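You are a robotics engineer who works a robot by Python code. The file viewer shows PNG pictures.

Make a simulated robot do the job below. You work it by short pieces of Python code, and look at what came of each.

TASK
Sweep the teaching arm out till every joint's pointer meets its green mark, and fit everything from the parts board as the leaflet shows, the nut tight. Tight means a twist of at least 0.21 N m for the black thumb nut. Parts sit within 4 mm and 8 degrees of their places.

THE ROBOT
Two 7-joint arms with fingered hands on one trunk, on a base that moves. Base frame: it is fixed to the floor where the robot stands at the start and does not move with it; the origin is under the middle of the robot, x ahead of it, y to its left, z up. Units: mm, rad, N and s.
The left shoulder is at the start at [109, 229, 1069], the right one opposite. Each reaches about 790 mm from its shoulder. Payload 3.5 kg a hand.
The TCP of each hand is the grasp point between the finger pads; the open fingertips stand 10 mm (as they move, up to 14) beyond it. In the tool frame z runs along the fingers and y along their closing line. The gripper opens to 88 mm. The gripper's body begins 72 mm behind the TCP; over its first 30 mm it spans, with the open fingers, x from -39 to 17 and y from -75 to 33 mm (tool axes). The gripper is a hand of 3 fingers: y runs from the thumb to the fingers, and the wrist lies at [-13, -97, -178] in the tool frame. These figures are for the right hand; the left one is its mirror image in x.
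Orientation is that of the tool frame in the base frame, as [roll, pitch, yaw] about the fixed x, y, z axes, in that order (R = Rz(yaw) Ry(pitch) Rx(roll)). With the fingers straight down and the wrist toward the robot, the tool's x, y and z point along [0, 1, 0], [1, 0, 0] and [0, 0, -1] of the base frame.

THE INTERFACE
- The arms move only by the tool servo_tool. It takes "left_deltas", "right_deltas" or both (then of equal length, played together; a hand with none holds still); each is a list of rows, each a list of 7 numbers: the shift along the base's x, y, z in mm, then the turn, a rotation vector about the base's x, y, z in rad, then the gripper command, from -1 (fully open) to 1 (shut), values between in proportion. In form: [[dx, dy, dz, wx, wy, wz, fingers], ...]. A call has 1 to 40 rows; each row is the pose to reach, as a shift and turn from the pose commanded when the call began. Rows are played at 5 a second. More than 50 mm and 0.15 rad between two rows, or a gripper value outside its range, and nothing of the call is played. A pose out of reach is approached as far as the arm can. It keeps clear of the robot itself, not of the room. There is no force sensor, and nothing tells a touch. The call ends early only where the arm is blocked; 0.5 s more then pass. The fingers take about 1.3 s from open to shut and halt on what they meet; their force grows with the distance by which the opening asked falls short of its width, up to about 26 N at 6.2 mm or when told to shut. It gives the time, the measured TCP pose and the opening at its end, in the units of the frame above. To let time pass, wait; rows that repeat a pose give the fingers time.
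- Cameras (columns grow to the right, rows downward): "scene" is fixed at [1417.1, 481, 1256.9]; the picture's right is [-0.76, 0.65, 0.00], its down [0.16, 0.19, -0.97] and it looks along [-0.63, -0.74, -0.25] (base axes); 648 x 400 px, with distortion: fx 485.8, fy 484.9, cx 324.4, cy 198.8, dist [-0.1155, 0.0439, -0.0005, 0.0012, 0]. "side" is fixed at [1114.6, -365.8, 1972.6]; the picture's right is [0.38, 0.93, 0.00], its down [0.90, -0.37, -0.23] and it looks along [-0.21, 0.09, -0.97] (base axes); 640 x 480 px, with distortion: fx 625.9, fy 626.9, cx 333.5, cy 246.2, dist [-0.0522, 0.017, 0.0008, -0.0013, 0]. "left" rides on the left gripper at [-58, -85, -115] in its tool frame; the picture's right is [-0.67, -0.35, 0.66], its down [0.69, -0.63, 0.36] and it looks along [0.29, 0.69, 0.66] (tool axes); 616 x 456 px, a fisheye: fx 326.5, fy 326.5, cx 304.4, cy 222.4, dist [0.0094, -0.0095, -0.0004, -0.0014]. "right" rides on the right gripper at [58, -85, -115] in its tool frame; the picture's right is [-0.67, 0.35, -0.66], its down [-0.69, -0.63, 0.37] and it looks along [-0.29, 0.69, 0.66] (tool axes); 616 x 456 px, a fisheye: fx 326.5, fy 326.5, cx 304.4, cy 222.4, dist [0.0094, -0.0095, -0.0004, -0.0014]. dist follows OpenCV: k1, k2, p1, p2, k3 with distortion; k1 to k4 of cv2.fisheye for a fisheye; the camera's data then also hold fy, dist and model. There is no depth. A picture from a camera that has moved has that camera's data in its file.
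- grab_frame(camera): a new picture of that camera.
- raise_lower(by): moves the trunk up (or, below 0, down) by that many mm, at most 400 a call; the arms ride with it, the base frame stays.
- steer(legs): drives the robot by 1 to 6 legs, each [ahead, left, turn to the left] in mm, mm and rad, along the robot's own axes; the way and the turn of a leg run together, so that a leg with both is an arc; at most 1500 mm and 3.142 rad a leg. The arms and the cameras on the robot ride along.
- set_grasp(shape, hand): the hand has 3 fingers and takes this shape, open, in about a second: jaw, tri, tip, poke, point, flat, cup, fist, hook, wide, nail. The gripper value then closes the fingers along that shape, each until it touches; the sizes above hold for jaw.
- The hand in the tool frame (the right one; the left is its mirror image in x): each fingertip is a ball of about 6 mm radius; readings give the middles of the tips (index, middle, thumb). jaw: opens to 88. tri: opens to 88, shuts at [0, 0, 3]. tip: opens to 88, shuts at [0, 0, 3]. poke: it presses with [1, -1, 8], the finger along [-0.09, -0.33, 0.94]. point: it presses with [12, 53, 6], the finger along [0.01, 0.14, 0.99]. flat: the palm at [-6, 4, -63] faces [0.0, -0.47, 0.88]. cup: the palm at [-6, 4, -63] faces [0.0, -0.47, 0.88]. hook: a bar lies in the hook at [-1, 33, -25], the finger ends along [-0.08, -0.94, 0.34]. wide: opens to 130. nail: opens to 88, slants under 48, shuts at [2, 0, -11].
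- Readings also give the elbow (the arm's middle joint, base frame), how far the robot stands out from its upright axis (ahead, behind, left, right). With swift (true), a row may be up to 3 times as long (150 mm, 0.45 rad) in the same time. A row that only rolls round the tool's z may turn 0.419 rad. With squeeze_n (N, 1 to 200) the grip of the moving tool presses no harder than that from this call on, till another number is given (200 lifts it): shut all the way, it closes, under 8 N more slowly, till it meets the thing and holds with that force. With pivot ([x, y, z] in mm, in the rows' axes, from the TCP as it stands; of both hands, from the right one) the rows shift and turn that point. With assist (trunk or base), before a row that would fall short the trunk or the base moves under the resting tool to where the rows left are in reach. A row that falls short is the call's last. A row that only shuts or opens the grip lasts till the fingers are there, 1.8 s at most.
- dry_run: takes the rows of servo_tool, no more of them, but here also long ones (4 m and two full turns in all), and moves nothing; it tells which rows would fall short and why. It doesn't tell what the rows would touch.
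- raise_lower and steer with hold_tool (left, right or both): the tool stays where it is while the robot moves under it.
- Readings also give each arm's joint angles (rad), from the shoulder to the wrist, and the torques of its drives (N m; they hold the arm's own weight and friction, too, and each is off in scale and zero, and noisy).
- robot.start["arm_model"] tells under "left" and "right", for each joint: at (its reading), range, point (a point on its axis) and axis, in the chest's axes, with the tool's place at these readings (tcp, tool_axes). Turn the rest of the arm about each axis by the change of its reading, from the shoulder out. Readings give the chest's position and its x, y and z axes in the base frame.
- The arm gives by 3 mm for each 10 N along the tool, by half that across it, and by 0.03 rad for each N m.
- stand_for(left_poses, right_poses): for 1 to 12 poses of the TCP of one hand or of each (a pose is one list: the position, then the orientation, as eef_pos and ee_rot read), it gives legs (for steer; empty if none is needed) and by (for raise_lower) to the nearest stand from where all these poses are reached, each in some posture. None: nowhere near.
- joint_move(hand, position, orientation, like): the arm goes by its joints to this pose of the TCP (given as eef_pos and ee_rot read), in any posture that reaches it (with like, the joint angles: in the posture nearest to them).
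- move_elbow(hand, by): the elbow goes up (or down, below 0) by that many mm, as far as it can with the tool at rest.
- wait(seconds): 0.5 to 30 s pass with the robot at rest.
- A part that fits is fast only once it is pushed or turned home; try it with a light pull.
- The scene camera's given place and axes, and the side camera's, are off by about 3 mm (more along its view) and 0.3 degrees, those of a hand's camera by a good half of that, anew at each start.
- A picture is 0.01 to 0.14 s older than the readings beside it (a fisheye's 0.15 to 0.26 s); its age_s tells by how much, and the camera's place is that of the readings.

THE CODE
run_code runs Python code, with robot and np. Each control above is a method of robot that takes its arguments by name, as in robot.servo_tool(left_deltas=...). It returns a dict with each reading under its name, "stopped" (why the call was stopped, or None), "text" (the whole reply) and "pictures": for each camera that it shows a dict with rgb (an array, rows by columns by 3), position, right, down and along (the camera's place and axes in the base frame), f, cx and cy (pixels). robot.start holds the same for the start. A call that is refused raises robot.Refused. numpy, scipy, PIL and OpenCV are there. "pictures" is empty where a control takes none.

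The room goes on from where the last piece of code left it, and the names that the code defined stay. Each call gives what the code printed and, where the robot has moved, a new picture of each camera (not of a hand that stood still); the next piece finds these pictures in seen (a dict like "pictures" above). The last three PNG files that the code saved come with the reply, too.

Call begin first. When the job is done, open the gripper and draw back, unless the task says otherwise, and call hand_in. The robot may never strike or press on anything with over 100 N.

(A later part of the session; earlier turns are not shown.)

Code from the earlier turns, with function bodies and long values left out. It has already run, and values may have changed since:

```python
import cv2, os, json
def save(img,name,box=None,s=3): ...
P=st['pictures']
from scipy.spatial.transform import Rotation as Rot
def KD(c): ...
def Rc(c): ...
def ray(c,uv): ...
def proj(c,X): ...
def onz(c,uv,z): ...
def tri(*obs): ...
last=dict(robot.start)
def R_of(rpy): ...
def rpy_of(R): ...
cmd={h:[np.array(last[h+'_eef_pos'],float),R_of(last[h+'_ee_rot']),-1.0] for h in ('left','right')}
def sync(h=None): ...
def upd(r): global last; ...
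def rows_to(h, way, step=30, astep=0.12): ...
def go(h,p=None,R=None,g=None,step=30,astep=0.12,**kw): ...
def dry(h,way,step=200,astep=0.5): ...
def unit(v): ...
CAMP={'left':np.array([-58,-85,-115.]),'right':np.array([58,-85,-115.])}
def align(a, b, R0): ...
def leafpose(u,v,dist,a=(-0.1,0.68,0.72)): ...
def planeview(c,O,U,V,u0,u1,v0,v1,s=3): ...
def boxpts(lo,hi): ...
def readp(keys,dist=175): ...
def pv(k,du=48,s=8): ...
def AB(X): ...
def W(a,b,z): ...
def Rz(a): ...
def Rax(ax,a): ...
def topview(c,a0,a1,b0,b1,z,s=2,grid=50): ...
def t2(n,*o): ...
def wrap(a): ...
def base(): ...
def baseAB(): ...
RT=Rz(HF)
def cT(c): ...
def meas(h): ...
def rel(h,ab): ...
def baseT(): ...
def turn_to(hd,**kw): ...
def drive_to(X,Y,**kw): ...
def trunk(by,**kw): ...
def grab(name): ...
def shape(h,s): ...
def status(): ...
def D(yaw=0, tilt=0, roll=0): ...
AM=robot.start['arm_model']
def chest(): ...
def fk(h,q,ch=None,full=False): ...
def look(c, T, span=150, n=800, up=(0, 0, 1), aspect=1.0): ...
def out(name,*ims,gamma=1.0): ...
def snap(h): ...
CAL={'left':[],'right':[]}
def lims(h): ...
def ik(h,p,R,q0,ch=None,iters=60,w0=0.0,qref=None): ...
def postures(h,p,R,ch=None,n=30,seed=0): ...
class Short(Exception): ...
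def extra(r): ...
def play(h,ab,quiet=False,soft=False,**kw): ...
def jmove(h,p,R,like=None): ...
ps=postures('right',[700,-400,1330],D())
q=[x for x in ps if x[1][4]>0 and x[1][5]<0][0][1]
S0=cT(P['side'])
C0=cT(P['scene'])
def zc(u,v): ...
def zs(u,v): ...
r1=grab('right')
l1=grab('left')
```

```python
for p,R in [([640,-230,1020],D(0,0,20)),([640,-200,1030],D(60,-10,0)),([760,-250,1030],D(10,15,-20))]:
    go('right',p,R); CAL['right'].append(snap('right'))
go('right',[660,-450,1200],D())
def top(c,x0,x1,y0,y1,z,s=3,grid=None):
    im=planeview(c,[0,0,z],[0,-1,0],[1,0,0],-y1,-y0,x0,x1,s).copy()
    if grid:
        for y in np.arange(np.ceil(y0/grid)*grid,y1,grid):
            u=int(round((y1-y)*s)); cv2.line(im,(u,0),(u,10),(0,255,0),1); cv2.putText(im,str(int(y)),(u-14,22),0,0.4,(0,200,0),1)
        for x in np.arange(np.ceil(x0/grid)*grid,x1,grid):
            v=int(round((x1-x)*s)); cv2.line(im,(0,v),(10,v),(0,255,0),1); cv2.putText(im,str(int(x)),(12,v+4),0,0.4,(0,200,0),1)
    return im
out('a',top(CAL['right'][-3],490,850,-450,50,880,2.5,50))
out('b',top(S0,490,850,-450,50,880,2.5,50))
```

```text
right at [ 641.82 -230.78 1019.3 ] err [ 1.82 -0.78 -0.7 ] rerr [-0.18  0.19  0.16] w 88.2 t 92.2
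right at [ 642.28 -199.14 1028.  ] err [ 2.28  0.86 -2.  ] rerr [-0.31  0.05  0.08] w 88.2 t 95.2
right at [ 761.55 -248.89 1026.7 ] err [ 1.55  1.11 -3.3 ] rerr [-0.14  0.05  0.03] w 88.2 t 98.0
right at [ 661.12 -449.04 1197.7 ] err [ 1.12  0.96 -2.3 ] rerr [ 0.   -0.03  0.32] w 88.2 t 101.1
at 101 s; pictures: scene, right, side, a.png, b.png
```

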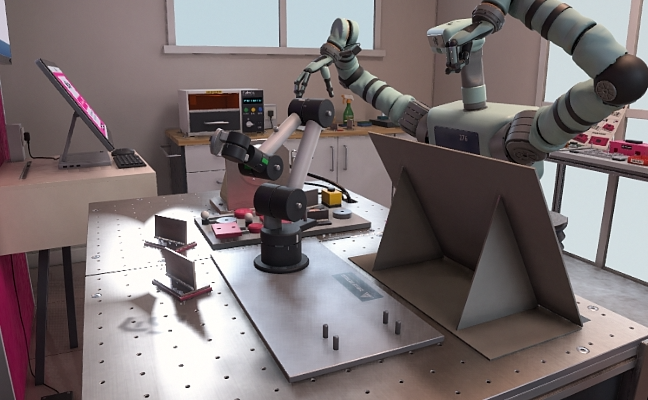

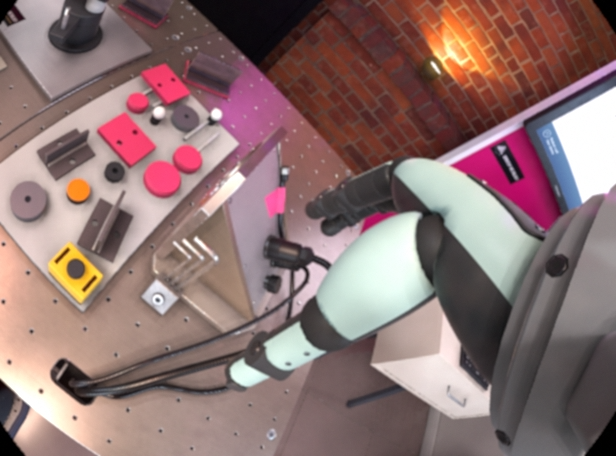

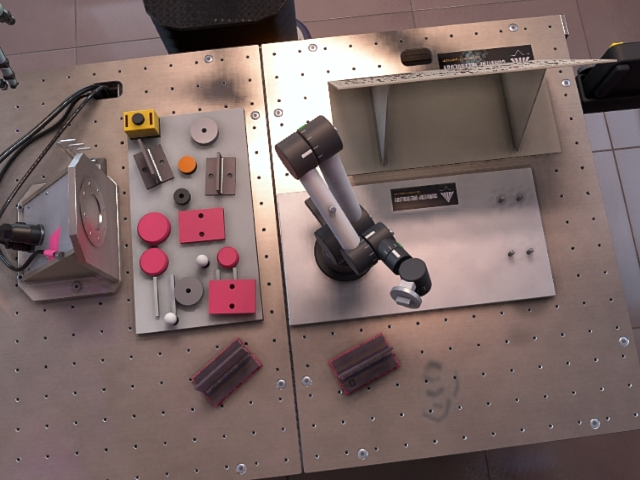

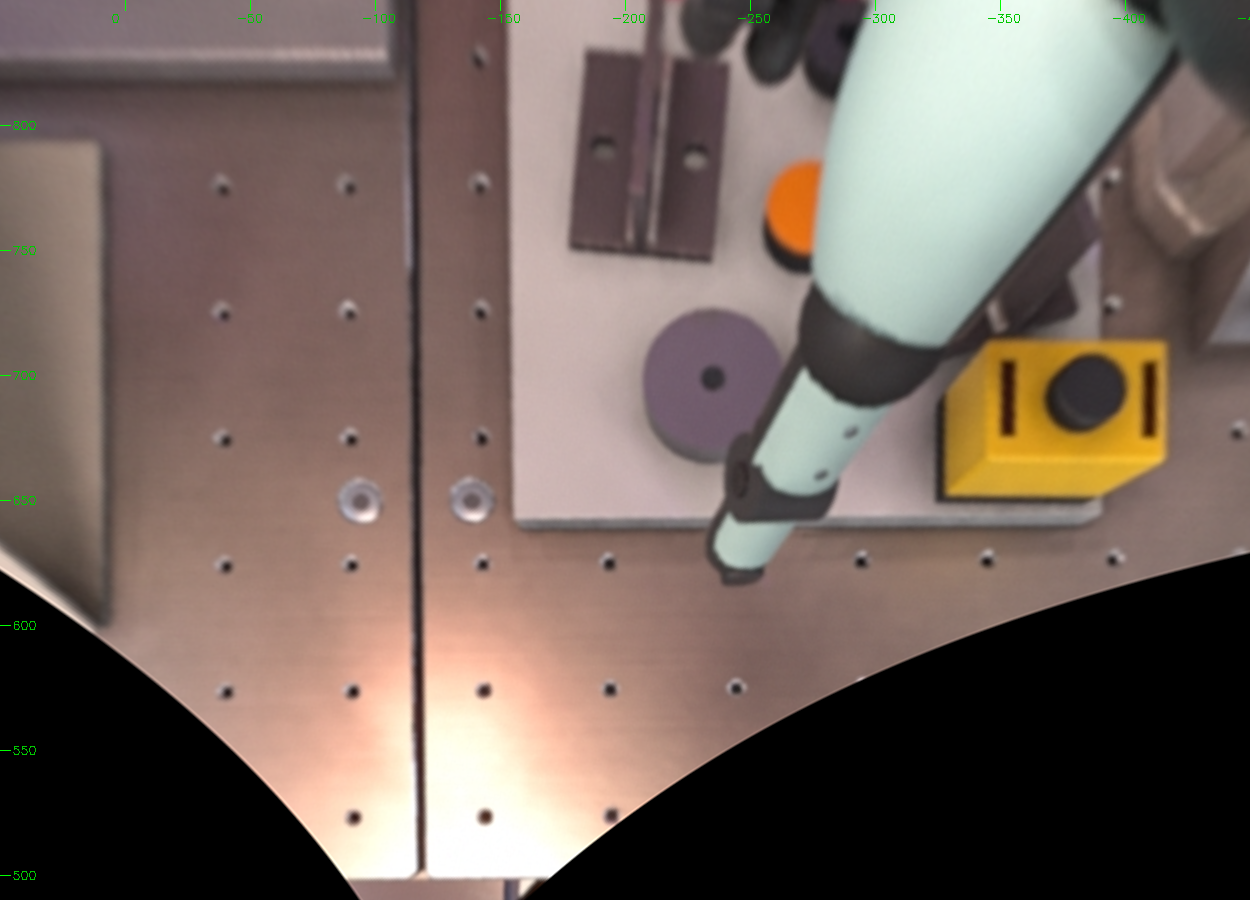

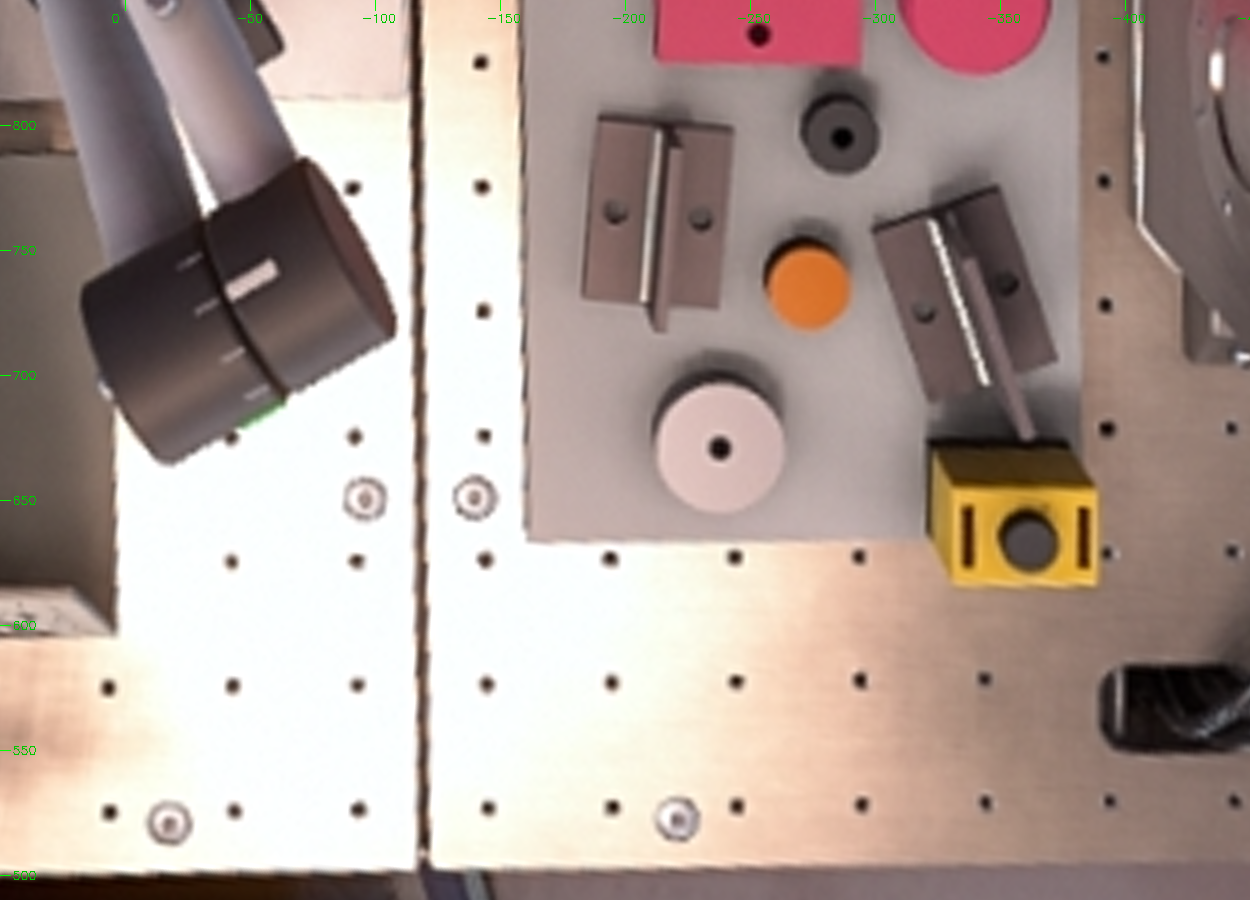

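```python
go('right',[640,-560,1250],D())
go('left',[600,-120,1150],D(-15)); CAL['left'].append(snap('left'))
for p,R in [([640,-150,1030],D(-10)),([620,-150,1010],D(-50,-10)),([700,-200,1030],D(-20,10)),([640,-200,1020],D(-20,0,-20)),([720,-230,1040],D(-60,15,10)),([800,-240,1030],D(-25,15))]:
    go('left',p,R); CAL['left'].append(snap('left'))
status()
```

```text
right at [ 641.32 -559.17 1247.8 ] err [ 1.32  0.83 -2.2 ] rerr [ 0.12 -0.15  0.32] w 88.2 t 102.6
left at [ 601.68 -120.45 1147.1 ] err [ 1.68 -0.45 -2.9 ] rerr [-0.02 -0.09  0.14] w 0.0 t 104.7
left at [ 641.61 -152.24 1028.1 ] err [ 1.61 -2.24 -1.9 ] rerr [-0.29  0.02 -0.28] w 0.0 t 106.6
left at [ 621.26 -151.27 1006.8 ] err [ 1.26 -1.27 -3.2 ] rerr [-0.27  0.15 -0.1 ] w 0.0 t 108.7
left at [ 702.83 -203.32 1029.3 ] err [ 2.83 -3.32 -0.7 ] rerr [-0.13 -0.02 -0.08] w 0.0 t 110.7
left at [ 642.62 -202.17 1017.7 ] err [ 2.62 -2.17 -2.3 ] rerr [ 0.01 -0.15  0.03] w 0.0 t 112.6
left at [ 722.57 -233.57 1037.3 ] err [ 2.57 -3.57 -2.7 ] rerr [-0.03  0.15 -0.04] w 0.0 t 115.0
left at [ 802.01 -242.36 1028.5 ] err [ 2.01 -2.36 -1.5 ] rerr [-0.3  -0.1  -0.18] w 0.0 t 117.0
left [ 802.01 -242.36 1028.5 ] w 0.0 fist elbow [ 609.41  100.72 1106.8 ] q [1.618, 0.648, -0.988, 1.754, 1.271, -1.55, 1.456]
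right [ 641.37 -561.54 1248.8 ] w 88.2 jaw elbow [ 368.32 -700.62 1237.1 ] q [2.201, 1.794, -1.121, 1.815, 2.525, -2.121, 1.306]
base [ 222.62 -195.41   -0.27] chest [ 255.8  -200.21 1101.7 ] [-181.0, 274.0]
at 117 s; pictures: scene, right, left, side
```

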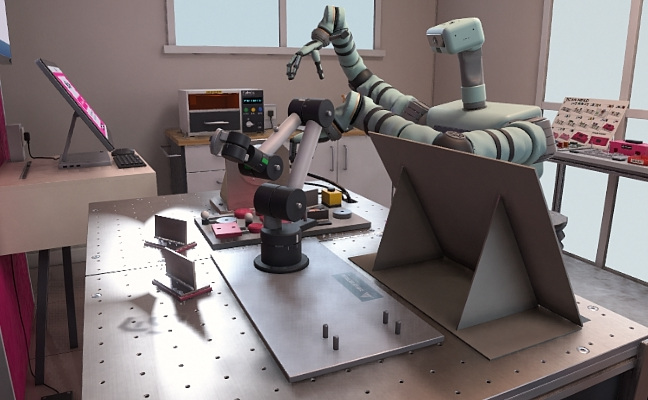

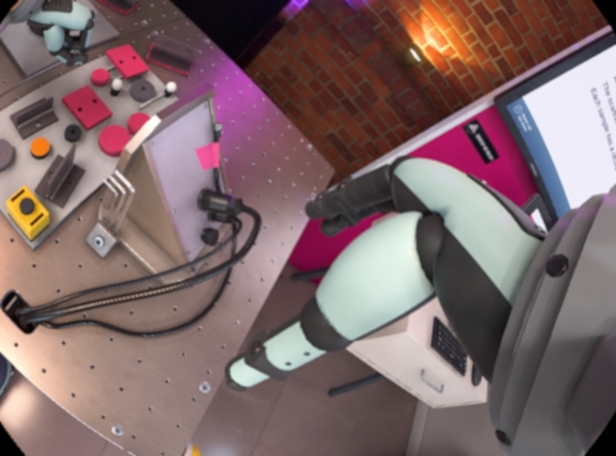

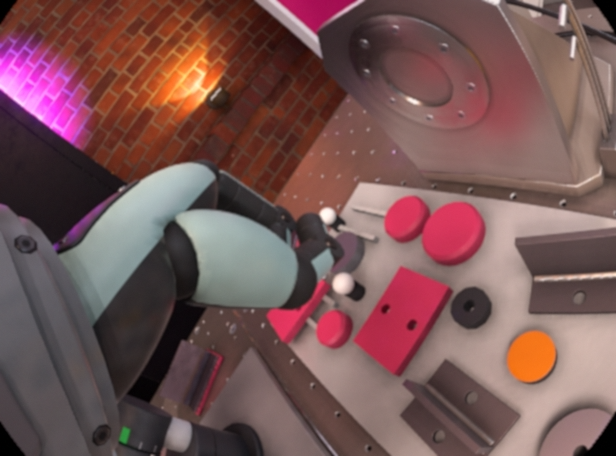

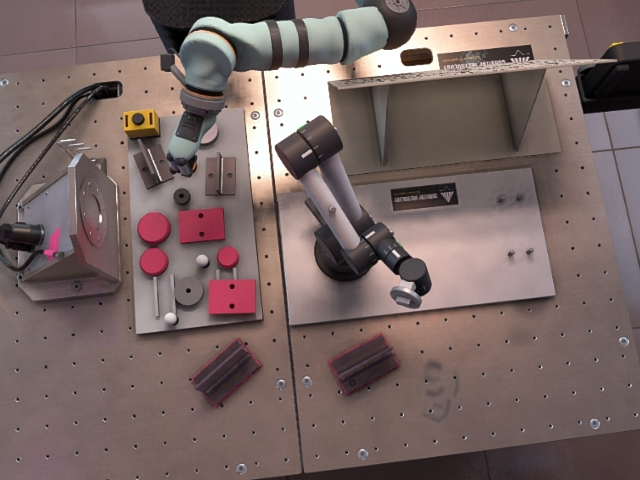

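```python
go('left',[620,-130,1150],D(-15))
from scipy.optimize import least_squares
from scipy import ndimage as ndi
def gray(im): return im.astype(np.float32)@np.array([0.3,0.5,0.2],np.float32)
def inimg(c,uv,m=8):
    h,w=c['rgb'].shape[:2]; return (uv[...,0]>m)&(uv[...,0]<w-m)&(uv[...,1]>m)&(uv[...,1]<h-m)
def darkblob(c,X,rad=2.5,search=5,s=5):
    R_=search+3*rad
    im=gray(planeview(c,X,[0,-1,0],[1,0,0],-R_,R_,-R_,R_,s)); n=im.shape[0]
    g=ndi.gaussian_filter(im,rad*s*0.45); b=ndi.gaussian_filter(im,rad*s*1.6)
    d=(g-b)/(b+5); yy,xx=np.mgrid[:im.shape[0],:im.shape[1]]
    dd=np.where(np.hypot(xx-R_*s,yy-R_*s)<search*s,d,9); i,j=np.unravel_index(dd.argmin(),d.shape)
    m=(np.hypot(xx-j,yy-i)<rad*s*1.5); w=np.clip(0.4*d[i,j]-d,0,None)*m
    if w.sum()<=0: return None,0,0
    i=(w*yy).sum()/w.sum(); j=(w*xx).sum()/w.sum()
    ring=(np.hypot(xx-j,yy-i)>rad*s*2)&(np.hypot(xx-j,yy-i)<rad*s*3)
    Y=np.array(X,float)+[R_-i/s,-(j/s-R_),0]
    return Y,-dd.min(),im[ring].std()/im[ring].mean()
def gridpt(g,i,j):
    x0,y0,z0,th,gap=g
    u=50*i; v=50*j+(gap if j>0 else 0)
    return np.array([x0+u*np.cos(th)-v*np.sin(th),y0+u*np.sin(th)+v*np.cos(th),z0])
g0=[525,-144.5,882,0.009,1.5]
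def free(X):
    x,y=X[:2]
    if 630<x<1050 and -388<y<-150: return False
    if 590<x<1065 and -5<y<430: return False
    if 800<x<1065 and -120<y<370: return False
    if 690<x<1000 and y<-400: return False
    return True
cams=CAL['left']+CAL['right']
S0['name']='side';C0['name']='scene'
obs=[]
for k,c in enumerate(cams+[S0]):
    n=0
    for i in range(16):
        for j in range(-11,13):
            X=gridpt(g0,i,j)
            if not free(X): continue
            d=c['position']-X; 
            if d[2]/np.linalg.norm(d)<0.7 or not inimg(c,proj(c,X),14): continue
            Y,con,rs=darkblob(c,X,search=7)
            if Y is not None and con>0.2 and rs<0.15: obs.append((k,('g',i,j),proj(c,Y))); n+=1
    print(k,c['name'],n,end='; ')
feat={'p1a':[1007,-206,908],'p1b':[973,-203.5,908],'p2a':[874,-251,903],'p2b':[840,-251,903],'w1':[973,-281,910],'w2':[682,-234,910],'nut':[803,-283,910]}
for f,X in feat.items():
    o=[]
    for k,c in enumerate(cams+[S0]):
        d=c['position']-X
        if d[2]/np.linalg.norm(d)<0.55 or not inimg(c,proj(c,np.array(X)),14): continue
        Y,con,rs=darkblob(c,np.array(X,float),rad=4,search=9)
        if Y is not None and con>0.15 and rs<0.12: obs.append((k,f,proj(c,Y))); o.append((c,proj(c,Y)))
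    print(f,tri(*o) if len(o)>1 else None)
```

```text
left at [ 622.09 -133.36 1147.4 ] err [ 2.09 -3.36 -2.6 ] rerr [-0.33 -0.12 -0.09] w 0.0 t 119.8
0 left 29; 1 left 21; 2 left 29; 3 left 9; 4 left 23; 5 left 4; 6 left 1; 7 right 24; 8 right 24; 9 right 7; 10 right 3; 11 right 2; 12 right 26; 13 right 17; 14 right 11; 15 right 22; 16 right 27; 17 right 2; 18 side 166; p1a (array([1011.73, -203.11,  912.86]), [1.0, 0.9, 0.5])
p1b (array([ 977.91, -200.14,  912.85]), [0.3, 1.0, 0.9, 0.7])
p2a (array([ 876.64, -248.7 ,  905.02]), [1.2, 1.3, 1.7, 1.4, 2.2, 1.2, 0.9, 0.9, 1.3, 0.5, 1.1, 2.8, 0.9, 0.4, 0.7])
p2b (array([ 842.23, -248.34,  904.99]), [1.4, 1.4, 1.9, 1.6, 2.7, 1.3, 1.1, 1.4, 1.3, 1.5, 1.4, 3.3, 0.9, 0.6, 1.0])
w1 (array([ 975.83, -277.15,  910.12]), [1.1, 0.8, 0.6, 0.1, 1.6, 0.7, 0.5, 2.0, 0.7])
w2 (array([ 681.19, -232.31,  907.89]), [1.8, 3.0, 1.5, 4.4, 0.7, 3.6, 1.8, 1.6, 1.8, 1.6, 3.8, 2.7, 3.3, 1.7, 1.3])
nut (array([ 802.43, -280.22,  909.55]), [2.6, 0.6, 1.3, 3.6, 1.7, 1.7, 1.5, 2.3, 3.0, 0.7, 0.8, 1.3])
at 120 s; pictures: scene, left, side
```

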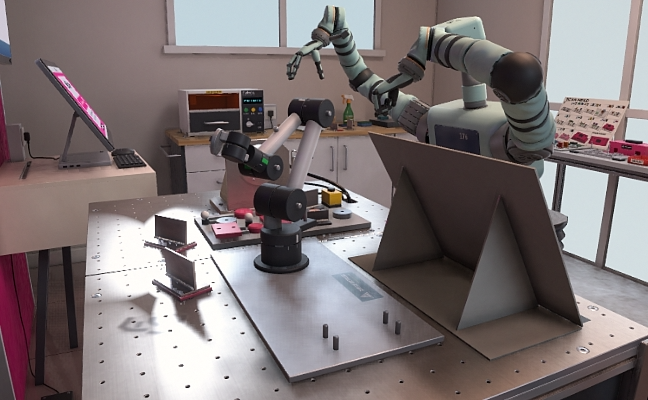

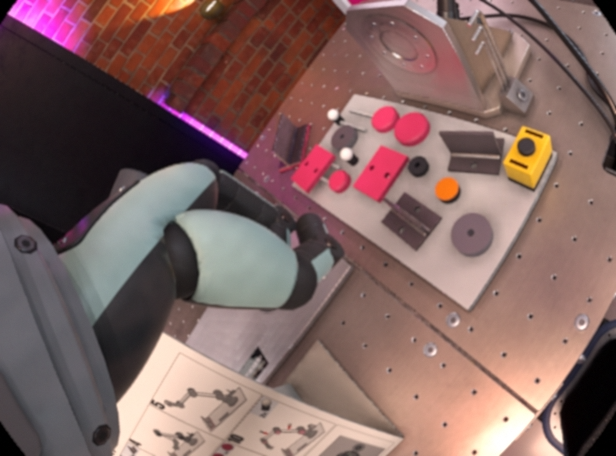

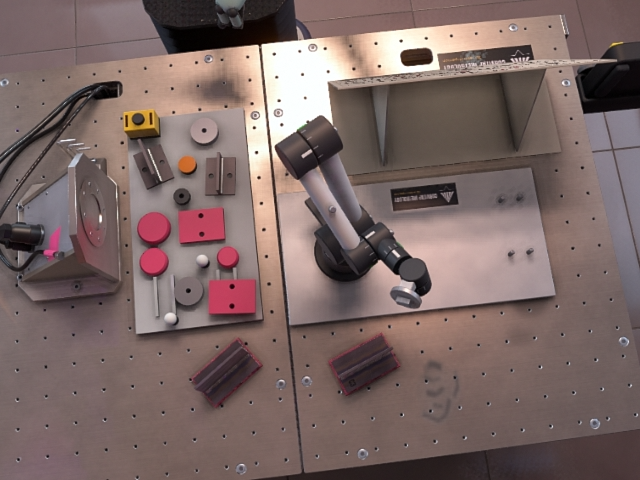

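```python
def corr(c,v,pv=None):
    d=dict(c); R=Rc(c); p=np.array(c['position'])+R@v[:3]; R=R@Rot.from_rotvec(v[3:6]).as_matrix()
    if pv is not None:
        t=c['tool'][0]; Q=Rot.from_rotvec(pv[3:]).as_matrix(); p=t+Q@(p-t)+pv[:3]; R=Q@R
    d['position']=p; d['right'],d['down'],d['along']=R.T
    return d
allc=cams+[S0]; fn=list(feat); nc=len(cams)
ci={'left':0,'right':1,'side':2}
byc=[[o for o in obs if o[0]==k] for k in range(len(allc))]
def unpack(x): return x[:18].reshape(3,6),x[18:23],x[23:23+3*len(fn)].reshape(-1,3),x[23+3*len(fn):].reshape(-1,6)
def res(x,split=False):
    cv,g,F,pv=unpack(x); r=[]
    for k,c in enumerate(allc):
        cc=corr(c,cv[ci[c['name']]],pv[k] if k<nc else None)
        X=np.array([gridpt(g,*o[1][1:]) if isinstance(o[1],tuple) else F[fn.index(o[1])] for o in byc[k]])
        r.append((proj(cc,X)-np.array([o[2] for o in byc[k]])).ravel()/0.4)
    if split: return r
    r.append((cv/np.array([[2,2,2,.004,.004,.004]]*2+[[3,3,6,.006,.006,.006]])).ravel())
    r.append((pv/[.6,.6,.6,.0018,.0018,.0018]).ravel())
    return np.concatenate(r)
x0=np.r_[np.zeros(18),g0,np.array([feat[f] for f in fn]).ravel(),np.zeros(6*nc)]
sol=least_squares(res,x0,loss='soft_l1',x_scale='jac',max_nfev=40)
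cv,g,F,pv=unpack(sol.x)
print(cv[:,:3],np.degrees(cv[:,3:])); print(g,np.degrees(g[3])); print(dict(zip(fn,F)))
print([round(float(np.sqrt((r**2).mean())*0.4),2) for r in res(sol.x,True)])
print(np.c_[pv[:,:3],np.degrees(pv[:,3:])])
print(np.array([c['tool'][0]+pv[k,:3]-c['cmd'][0] for k,c in enumerate(cams)]))
```

```text
[[-0.77  0.28  3.27]
 [-1.27  2.51  0.02]
 [-0.28 -0.09 -3.12]] [[ 0.14  0.15 -0.09]
 [ 0.05  0.15 -0.01]
 [ 0.13  0.    0.14]]
[ 521.51 -144.5   879.26    0.01    1.99] 0.4117902619148522
{'p1a': array([1009.06, -204.58,  913.39]), 'p1b': array([ 975.31, -201.74,  913.48]), 'p2a': array([ 874.57, -249.49,  906.15]), 'p2b': array([ 840.19, -249.03,  906.47]), 'w1': array([ 973.66, -277.96,  910.02]), 'w2': array([ 679.56, -232.71,  910.49]), 'nut': array([ 800.47, -280.78,  911.24])}
[0.2, 0.21, 0.18, 0.17, 0.21, 0.18, 0.18, 0.2, 0.23, 0.17, 0.18, 0.22, 0.17, 0.19, 0.17, 0.18, 0.22, 0.27, 0.12]
[[-0.49  1.02 -0.86  0.04  0.05  0.01]
 [ 0.79 -0.1  -0.12 -0.04  0.01  0.05]
 [ 0.26 -0.16  0.04 -0.   -0.06 -0.05]
 [ 0.22  0.04  0.69 -0.05 -0.02  0.04]
 [-0.61 -0.33 -0.1  -0.11  0.04 -0.08]
 [-0.39 -0.46  0.51 -0.   -0.03  0.02]
 [-0.14  0.5  -0.22  0.03 -0.01 -0.04]
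 [ 0.22 -0.08  0.68 -0.03  0.02  0.01]
 [ 0.12 -0.06 -0.07  0.06 -0.   -0.01]
 [-0.38 -0.    0.86  0.04  0.03  0.03]
 [ 1.7  -0.35  0.14 -0.02 -0.11 -0.04]
 [ 0.2  -0.15 -0.25 -0.03  0.    0.01]
 [-0.08 -0.36  0.04 -0.01 -0.01 -0.  ]
 [-1.58 -0.55 -0.47 -0.03 -0.01 -0.01]
 [ 0.19  0.88 -0.58  0.03 -0.01  0.02]
 [-0.56  0.52 -0.46  0.04 -0.    0.05]
 [ 0.2  -0.06  0.07 -0.02 -0.03 -0.02]
 [ 0.28  0.71  0.33 -0.01 -0.05 -0.  ]]
[[   1.19    0.56   -3.76]
 [   2.4    -2.34   -2.02]
 [   1.52   -1.42   -3.16]
 [   3.05   -3.29   -0.01]
 [   2.     -2.5    -2.4 ]
 [   2.18   -4.03   -2.19]
 [   1.87   -1.86   -1.72]
 [ -52.35  -75.39   75.68]
 [ -79.5  -103.7   147.93]
 [   0.47    0.47    0.16]
 [   5.2    -0.83   -1.96]
 [   3.72    0.15   -3.65]
 [   2.48    0.3    -1.16]
 [   0.46   -0.3    -1.87]
 [   2.17    2.77   -2.68]
 [   1.26   -0.26   -1.16]
 [   2.48    0.8    -1.93]
 [   1.84    1.83   -2.97]]
at 120 s; pictures: none, as the robot has not moved
```

```python
CV={'left':cv[0].copy(),'right':cv[1].copy(),'side':cv[2].copy(),'scene':np.zeros(6)}
GRID=g.copy()
V=[corr(c,CV[c['name']],pv[k]) for k,c in enumerate(cams)]
S1=corr(S0,CV['side'])
def grab(name):
    r=robot.grab_frame(camera=name); c=cT(r['pictures'][name]); c['name']=name
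    if name in cmd:
        c['tool']=meas(name); c['cmd']=(cmd[name][0].copy(),cmd[name][1].copy())
    return corr(c,CV[name])
def draw(v,pts,col=(0,255,0),closed=False,dots=False):
    uv=proj(v,np.array(pts,float).reshape(-1,3)); v['rgb']=np.ascontiguousarray(v['rgb'])
    if dots:
        for u in uv: cv2.drawMarker(v['rgb'],(int(round(u[0])),int(round(u[1]))),col,cv2.MARKER_CROSS,9,1)
    else: cv2.polylines(v['rgb'],[np.round(uv*16).astype(np.int32)],closed,col,1,cv2.LINE_AA,4)
    return v
def circ(c,r,ax=(0,0,1),n=48):
    ax=unit(ax); u=unit(np.cross(ax,[1,0.1,0.05])); w=np.cross(ax,u); t=np.linspace(0,2*np.pi,n+1)
    return np.array(c)+r*(np.cos(t)[:,None]*u+np.sin(t)[:,None]*w)
vs=[look(V[k],[858,-250,903],130,600) for k in (6,10,9,5,11,8)]
out('a',*vs[:3]); out('b',*vs[3:])
```

```text
at 120 s; pictures: a.png, b.png
```

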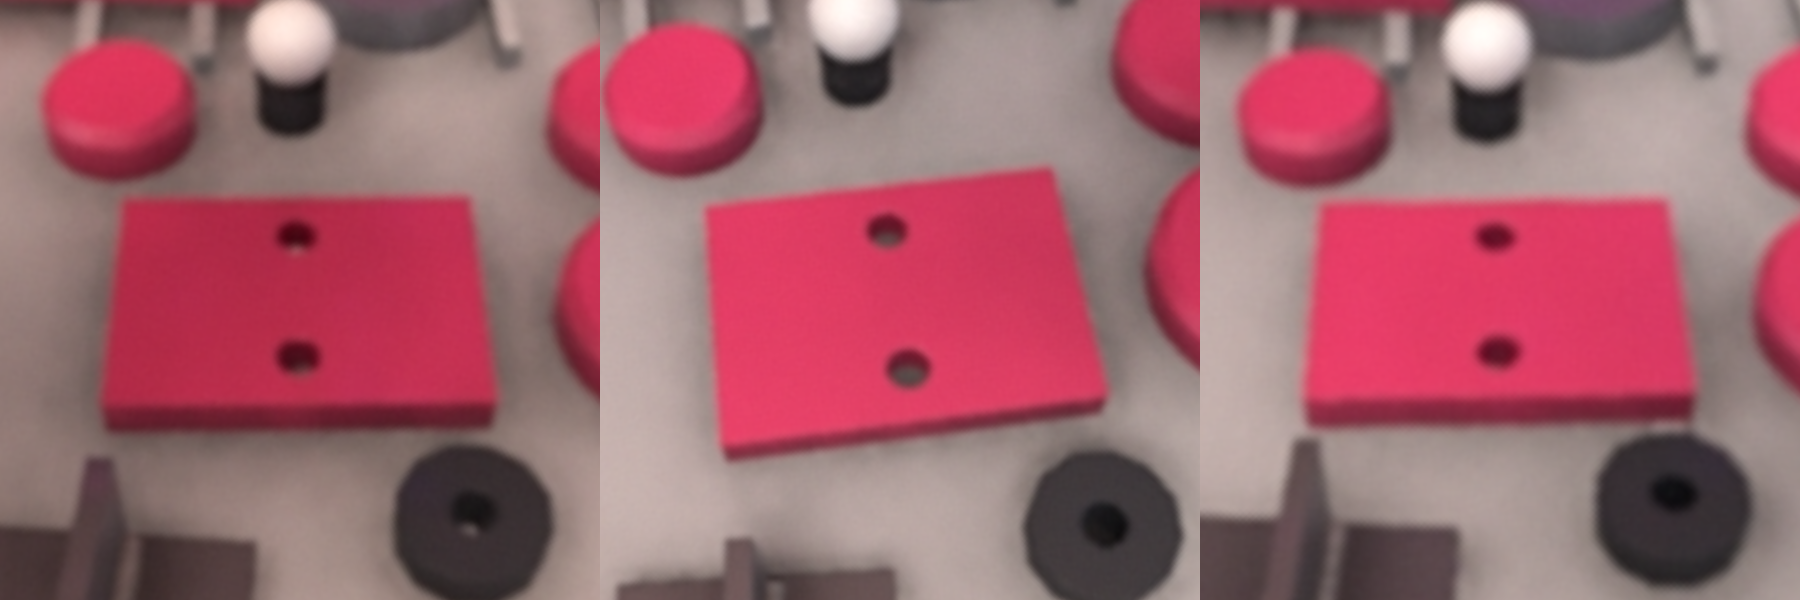

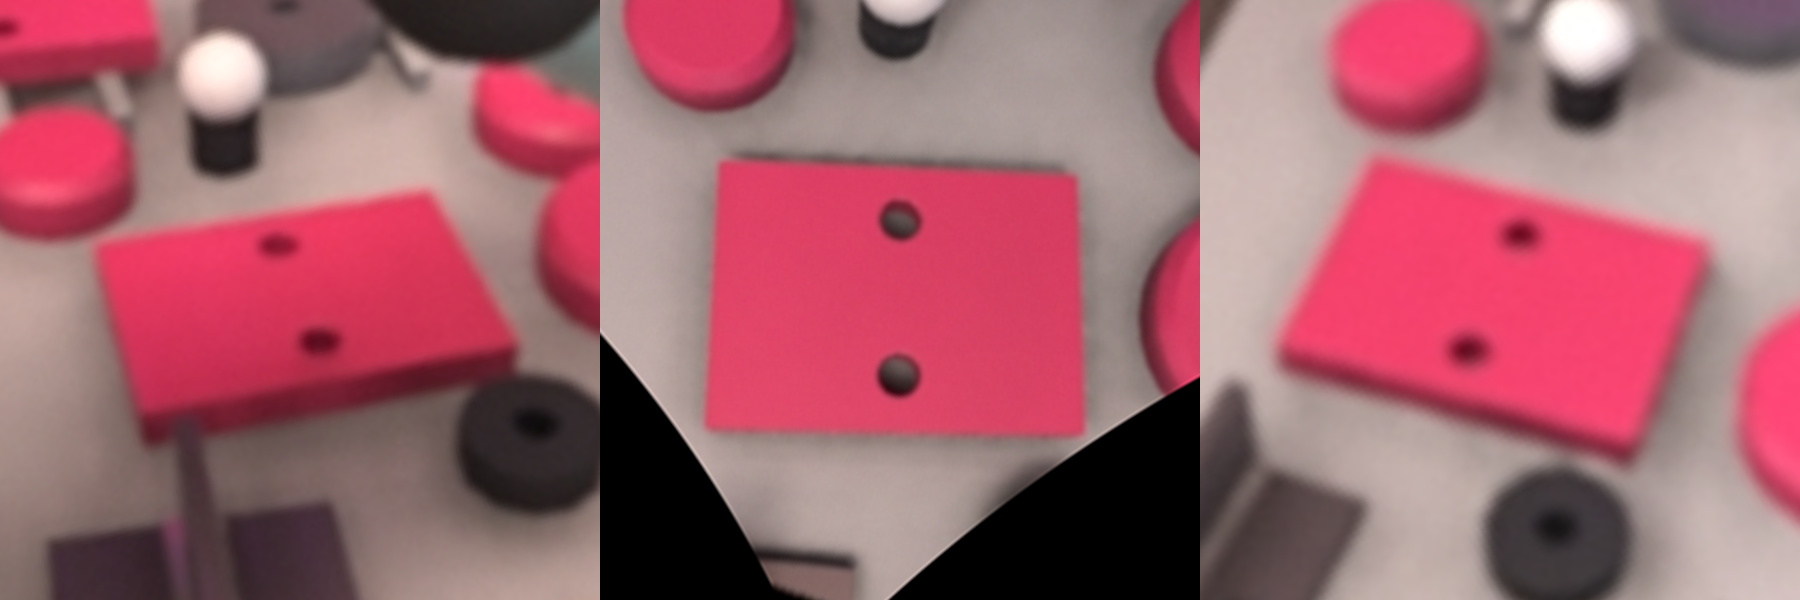

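```python
def tp(n,vs,uvs,w=600):
    o=[(v,(uv[0]%w,uv[1])) for v,uv in zip(vs,uvs) if uv is not None]
    X,e=tri(*o); print(n,X,e); return X
FL=tp('far left',vs,[(124,200),(705,208),(1321,204),(97,245),(720,162),(1375,156)])
FR=tp('far right',vs,[(470,198),(1053,168),(1668,200),(431,190),(1076,176),(1712,244)])
NL=tp('near left',vs,[(103,406),(723,446),(1305,402),(141,416),(706,430),(1279,350)])
NR=tp('near right',vs,[(498,403),(1107,397),(1697,393),(518,346),(1085,435),(1637,444)])
tp('near left bot',vs,[(107,430),(727,461),(1308,426),(146,445),None,None])
tp('near right bot',vs,[(493,427),(1102,412),(1692,419),None,None,None])
vs=[look(V[k],[992,-203,910],130,600) for k in (11,10,6)]
out('a',*vs)
vp=[look(S1,[918,307,900],190,800),look(C0,[918,307,900],190,800)]
out('b',*vp)
```

```text
far left [ 887.12 -210.49  905.  ] [0.1, 2.6, 1.6, 2.4, 1.4, 1.7]
far right [ 886.34 -289.92  904.66] [1.1, 1.9, 1.0, 2.1, 2.0, 0.1]
near left [ 829.74 -209.81  904.21] [1.5, 0.9, 1.0, 1.5, 1.0, 2.2]
near right [ 828.85 -289.07  904.63] [2.0, 3.5, 1.6, 1.1, 1.8, 1.5]
near left bot [ 828.88 -209.75  897.41] [0.1, 0.5, 0.9, 1.2]
near right bot [ 827.88 -288.74  897.45] [1.9, 0.7, 1.4]
at 120 s; pictures: a.png, b.png
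```

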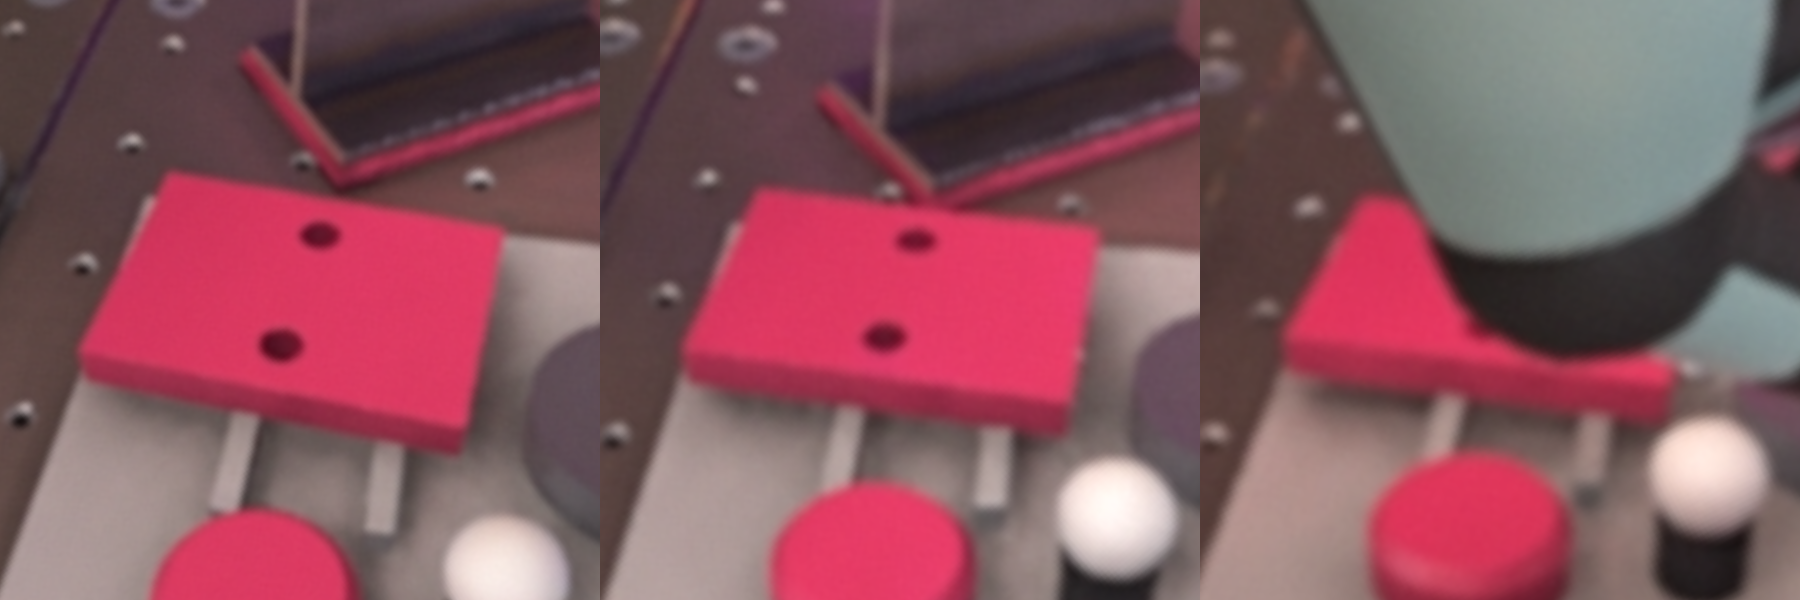

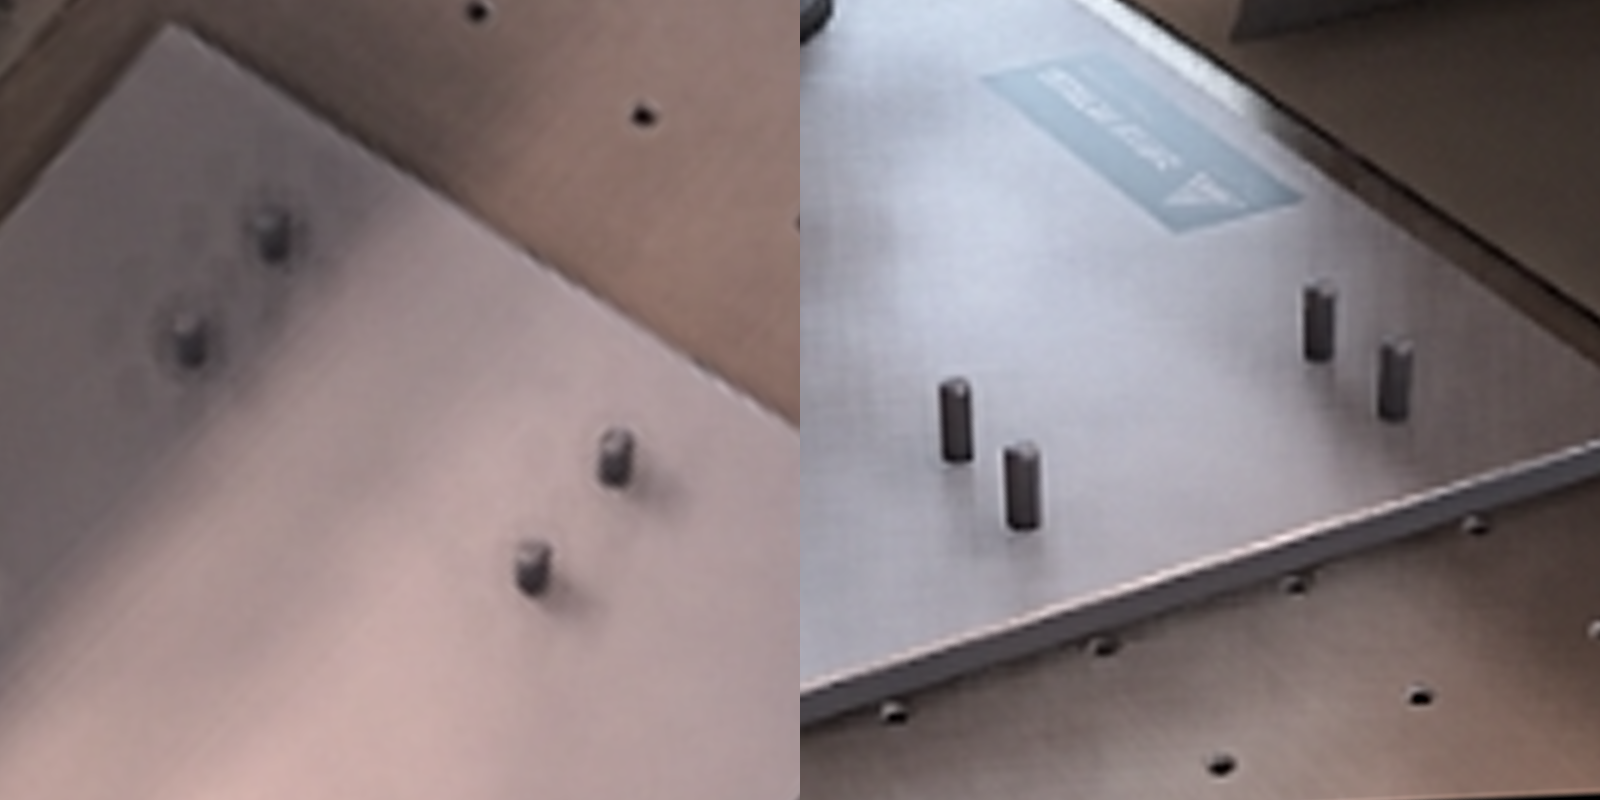

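```python
def seg_d(P_,a,b):
    a=np.array(a,float);b=np.array(b,float); t=np.clip((P_-a)@(b-a)/max((b-a)@(b-a),1e-9),0,1); return np.linalg.norm(P_-(a+t[:,None]*(b-a)),axis=1)
def box_d(P_,lo,hi,R=None,o=None):
    Q=P_ if R is None else (P_-o)@R
    d=np.maximum(np.array(lo)-Q,Q-np.array(hi)); return np.linalg.norm(np.maximum(d,0),axis=1)+np.minimum(d.max(1),0)
LR=np.array([unit([150,0,258]),[0,1,0],unit([-258,0,150])]).T
OBS={'leaflet':lambda P_:box_d(P_,[0,0,-4],[302,428,4],LR,np.array([592,-2,886.])),
 'sup1':lambda P_:np.maximum(box_d(P_,[600,80,880],[785,90,1075]),-( (P_-[592,0,886])@LR[:,2])*-1-4),
 'sup2':lambda P_:np.maximum(box_d(P_,[600,330,880],[785,340,1075]),(P_-[592,0,886])@LR[:,2]-4),
 'table':lambda P_:box_d(P_,[498,-720,0],[1300,490,882]),
 'fixture':lambda P_:box_d(P_,[700,-600,880],[965,-398,1090]),
 'pendant':lambda P_:box_d(P_,[540,490,740],[640,810,955]),
 'desk':lambda P_:box_d(P_,[1118,865,0],[1750,1545,885])}
OBS['sup1']=lambda P_:np.maximum(box_d(P_,[600,80,880],[785,90,1075]),(P_-[592,0,886])@LR[:,2]-4)
TARM=[([935,0,890],[935,0,1000],45),([935,0,1000],[812,-40,1183],32),([828,-7,1183],[796,-75,1183],30),([805,-60,1183],[935,5,1100],25),([958,60,1098],[925,-5,1098],25),([948,40,1098],[1030,65,1140],25),([1030,65,1140],[1070,55,1152],30)]
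OBS['tarm']=lambda P_:np.min([seg_d(P_,a,b)-r for a,b,r in TARM],axis=0)
def body(h,q,ch=None,pose=None):
    p,R,pts,axs=fk(h,q,ch,True); m=1 if h=='right' else -1
    if pose is not None: p,R=pose
    T=lambda v:p+R@(np.array(v,float)*[m,1,1])
    segs={'upper':(pts[1],pts[3],55),'fore':(pts[3],pts[5],48),'wrist':(pts[5],T([-13,-55,-122]),42),'palm':(T([-8,-45,-105]),T([-2,0,-65]),30),'cam':(T([58,-85,-115]),T([45,-90,-135]),24)}
    return {k:(np.linspace(a,b,14),r) for k,(a,b,r) in segs.items()}
def clear(h,q=None,ch=None,pose=None,n=4):
    if q is None: q=last[h+'_joint angles']
    res=[(round(float(f(P_).min()-r)),k,o) for k,(P_,r) in body(h,q,ch,pose).items() for o,f in OBS.items()]
    return sorted(res)[:n]
def predict(h,way,ch=None,q=None,verbose=True):
    q=np.array(last[h+'_joint angles'] if q is None else q); worst={}; L=lims(h); mm=9; me=0
    for p,R,g in rows_to(h,way,30,0.15):
        q,e,pts=ik(h,p,R,q,ch,15); me=max(me,e); mm=min(mm,np.minimum(q-L[:,0],L[:,1]-q).min())
        for d,k,o in clear(h,q,ch): worst[k,o]=min(worst.get((k,o),999),d)
    if verbose: print('pred',h,'err',round(me,1),'margin',round(mm,2),'q',q,'elbow',pts[3],sorted([(d,)+k for k,d in worst.items()])[:4])
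    return q
def lookpose(h,cp,T,R0,a=(-0.05,0.7,0.7)):
    a=np.array(a,float)*[(1 if h=='left' else -1),1,1]
    R=align(a,np.array(T,float)-cp,R0); return np.array(cp,float)-R@CAMP[h],R
print(clear('left'),clear('right'))
pr=np.array([640,-450,1200.])
pl,Rl=lookpose('left',[640,-190,1260],pr+[-20,0,50],D(-80,30)); print(pl)
predict('left',[(pl,Rl)]); predict('right',[(pr,D())])
```

```text
[(128, 'palm', 'tarm'), (158, 'palm', 'leaflet'), (174, 'wrist', 'tarm'), (176, 'upper', 'leaflet')] [(204, 'palm', 'fixture'), (251, 'upper', 'table'), (264, 'wrist', 'fixture'), (288, 'cam', 'fixture')]
[ 693.36 -331.8  1230.69]
pred left err 0.0 margin 0.35 q [ 1.57  0.31 -0.31  1.48  2.   -1.36  0.13] elbow [ 614.09   20.13 1078.61] [(19, 'upper', 'leaflet'), (19, 'upper', 'sup1'), (26, 'fore', 'leaflet'), (26, 'fore', 'sup1')]
pred right err 0.0 margin 0.37 q [ 2.19  1.64 -1.15  2.09  2.4  -1.97  1.64] elbow [ 409.39 -685.09 1254.36] [(155, 'palm', 'fixture'), (217, 'wrist', 'fixture'), (244, 'cam', 'fixture'), (250, 'upper', 'table')]
at 120 s; pictures: none, as the robot has not moved
```

```python
go('left',[600,-130,1250],D(-15))
drive_to(222,-420)
status()
pr=np.array([640,-640,1200.])
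pl,Rl=lookpose('left',[620,-400,1250],pr+[-20,0,50],D(-80,30)); print(pl)
predict('left',[(pl,Rl)]); predict('right',[(pr,D())])
```

```text
left at [ 600.99 -133.02 1249.5 ] err [ 0.99 -3.02 -0.5 ] rerr [-0.33 -0.12 -0.09] w 0.0 t 121.1
base [ 222.59 -425.41   -0.15]
left [ 603.47 -357.94 1249.4 ] w 0.0 fist elbow [ 506.    -56.09 1308.3 ] q [2.33, 1.094, -0.984, 1.93, 2.555, -2.15, 1.957]
right [ 641.76 -787.16 1246.8 ] w 88.2 jaw elbow [ 367.19 -927.82 1238.3 ] q [2.199, 1.792, -1.121, 1.812, 2.524, -2.119, 1.304]
base [ 222.59 -425.41   -0.15] chest [ 255.05 -426.57 1101.6 ] [-181.0, 273.0]
[ 684.4  -538.32 1226.87]
pred left err 0.0 margin 0.46 q [ 1.49  0.32 -0.25  1.65  1.87 -1.36  0.25] elbow [ 611.79 -194.37 1050.97] [(100, 'upper', 'leaflet'), (107, 'fore', 'leaflet'), (110, 'fore', 'fixture'), (113, 'upper', 'tarm')]
pred right err 0.0 margin 0.37 q [ 2.24  1.53 -1.17  2.09  2.42 -2.01  1.76] elbow [ 433.32 -893.08 1264.92] [(160, 'palm', 'fixture'), (222, 'wrist', 'fixture'), (244, 'cam', 'fixture'), (248, 'upper', 'table')]
at 123 s; pictures: scene, right, left, side
```

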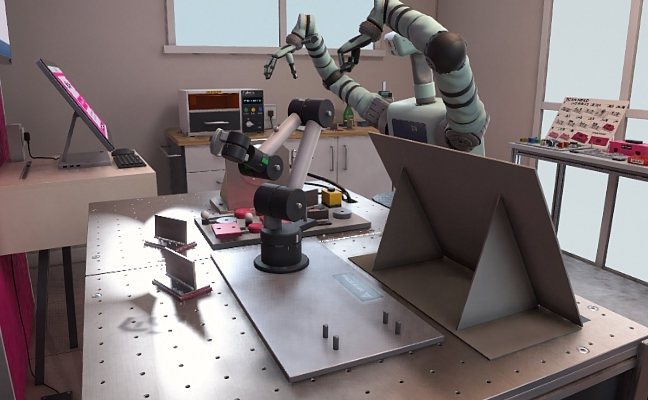

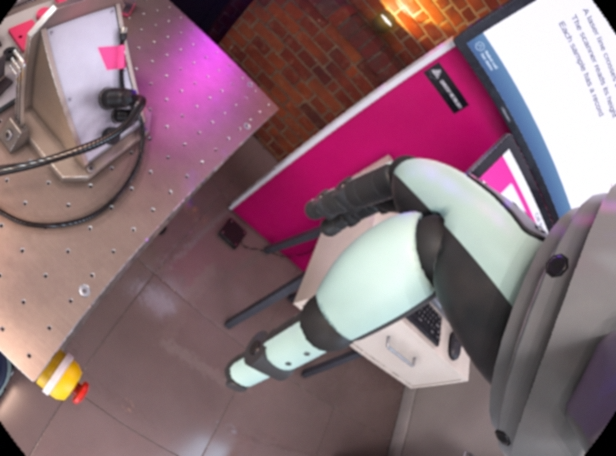

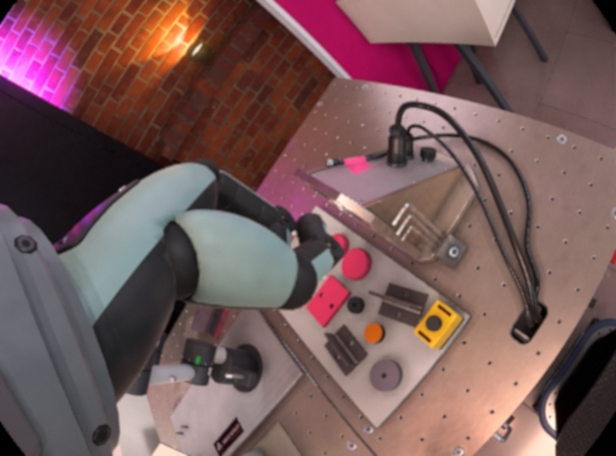

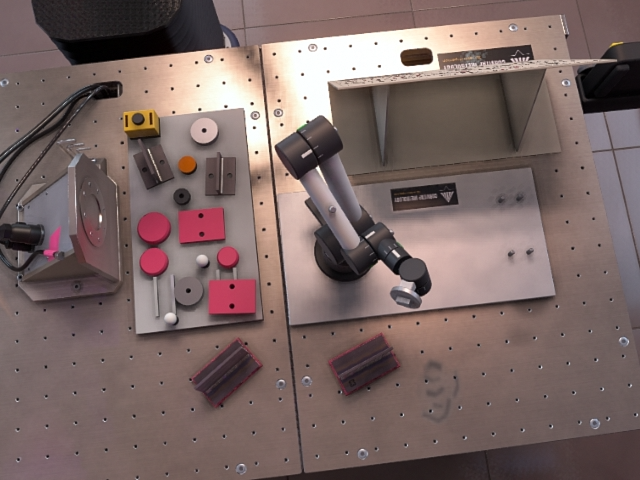

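```python
pr=np.array([640,-660,1200.])
go('left',pl+[0,20,0],Rl); go('right',pr,D())
def gv(w): return float(np.clip(1-2*w/88,-1,1))
def grip(h,w,n=1,**kw):
    p,R,_=cmd[h]; return play(h,[(p,R,gv(w))]*n,**kw)
def prof():
    c=snap('left'); p,R=meas('right')
    im=planeview(c,p,R[:,1],-R[:,2],-110,70,-20,140,3).copy()
    for u in range(-100,70,20): cv2.line(im,((u+110)*3,0),((u+110)*3,480),(0,255,0) if u==0 else (90,160,90),1)
    for v in range(-20,140,20): cv2.line(im,(0,(140-v)*3),(540,(140-v)*3),(0,255,0) if v==0 else (90,160,90),1)
    return im
ims=[];TIPS={}
for s,ws in (('jaw',(66,30,0)),('nail',(66,30,0))):
    shape('right',s)
    for w in ws:
        grip('right',w,3,quiet=True); ims.append(prof()); TIPS[s,w]=np.array(last['right_fingertips']); print(s,w,last['right_grip_width'],last['right_fingertips'])
out('a',*ims[:3]); out('b',*ims[3:])
```

```text
left at [ 682.37 -517.85 1228.2 ] err [-2.03  0.47  1.33] rerr [-0.34  0.24  0.12] w 0.0 t 126.3
right at [ 640.11 -659.01 1201.2 ] err [0.11 0.99 1.2 ] rerr [ 0.   -0.15  0.26] w 88.2 t 128.5
jaw 66 65.9 [[5.6, 37.7, 4.1], [-9.5, 38.7, 3.1], [0.9, -39.2, 3.1]]
jaw 30 27.2 [[4.5, 20.4, 4.1], [-8.9, 20.7, 3.5], [-0.8, -22.1, 2.9]]
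jaw 0 0.1 [[4.3, -3.0, 1.7], [-11.1, 2.1, 2.5], [-2.4, 4.9, -1.1]]
nail 66 66.2 [[-0.2, 37.9, -0.1], [-7.0, -2.4, -38.9], [-1.0, -39.7, -1.1]]
nail 30 29.9 [[1.4, 20.3, -10.5], [-7.0, -2.4, -38.9], [0.6, -21.7, -10.9]]
nail 0 0.0 [[3.7, 1.9, -10.8], [-7.0, -2.8, -42.7], [2.0, -5.4, -11.8]]
at 144 s; pictures: scene, right, left, side, a.png, b.png
```

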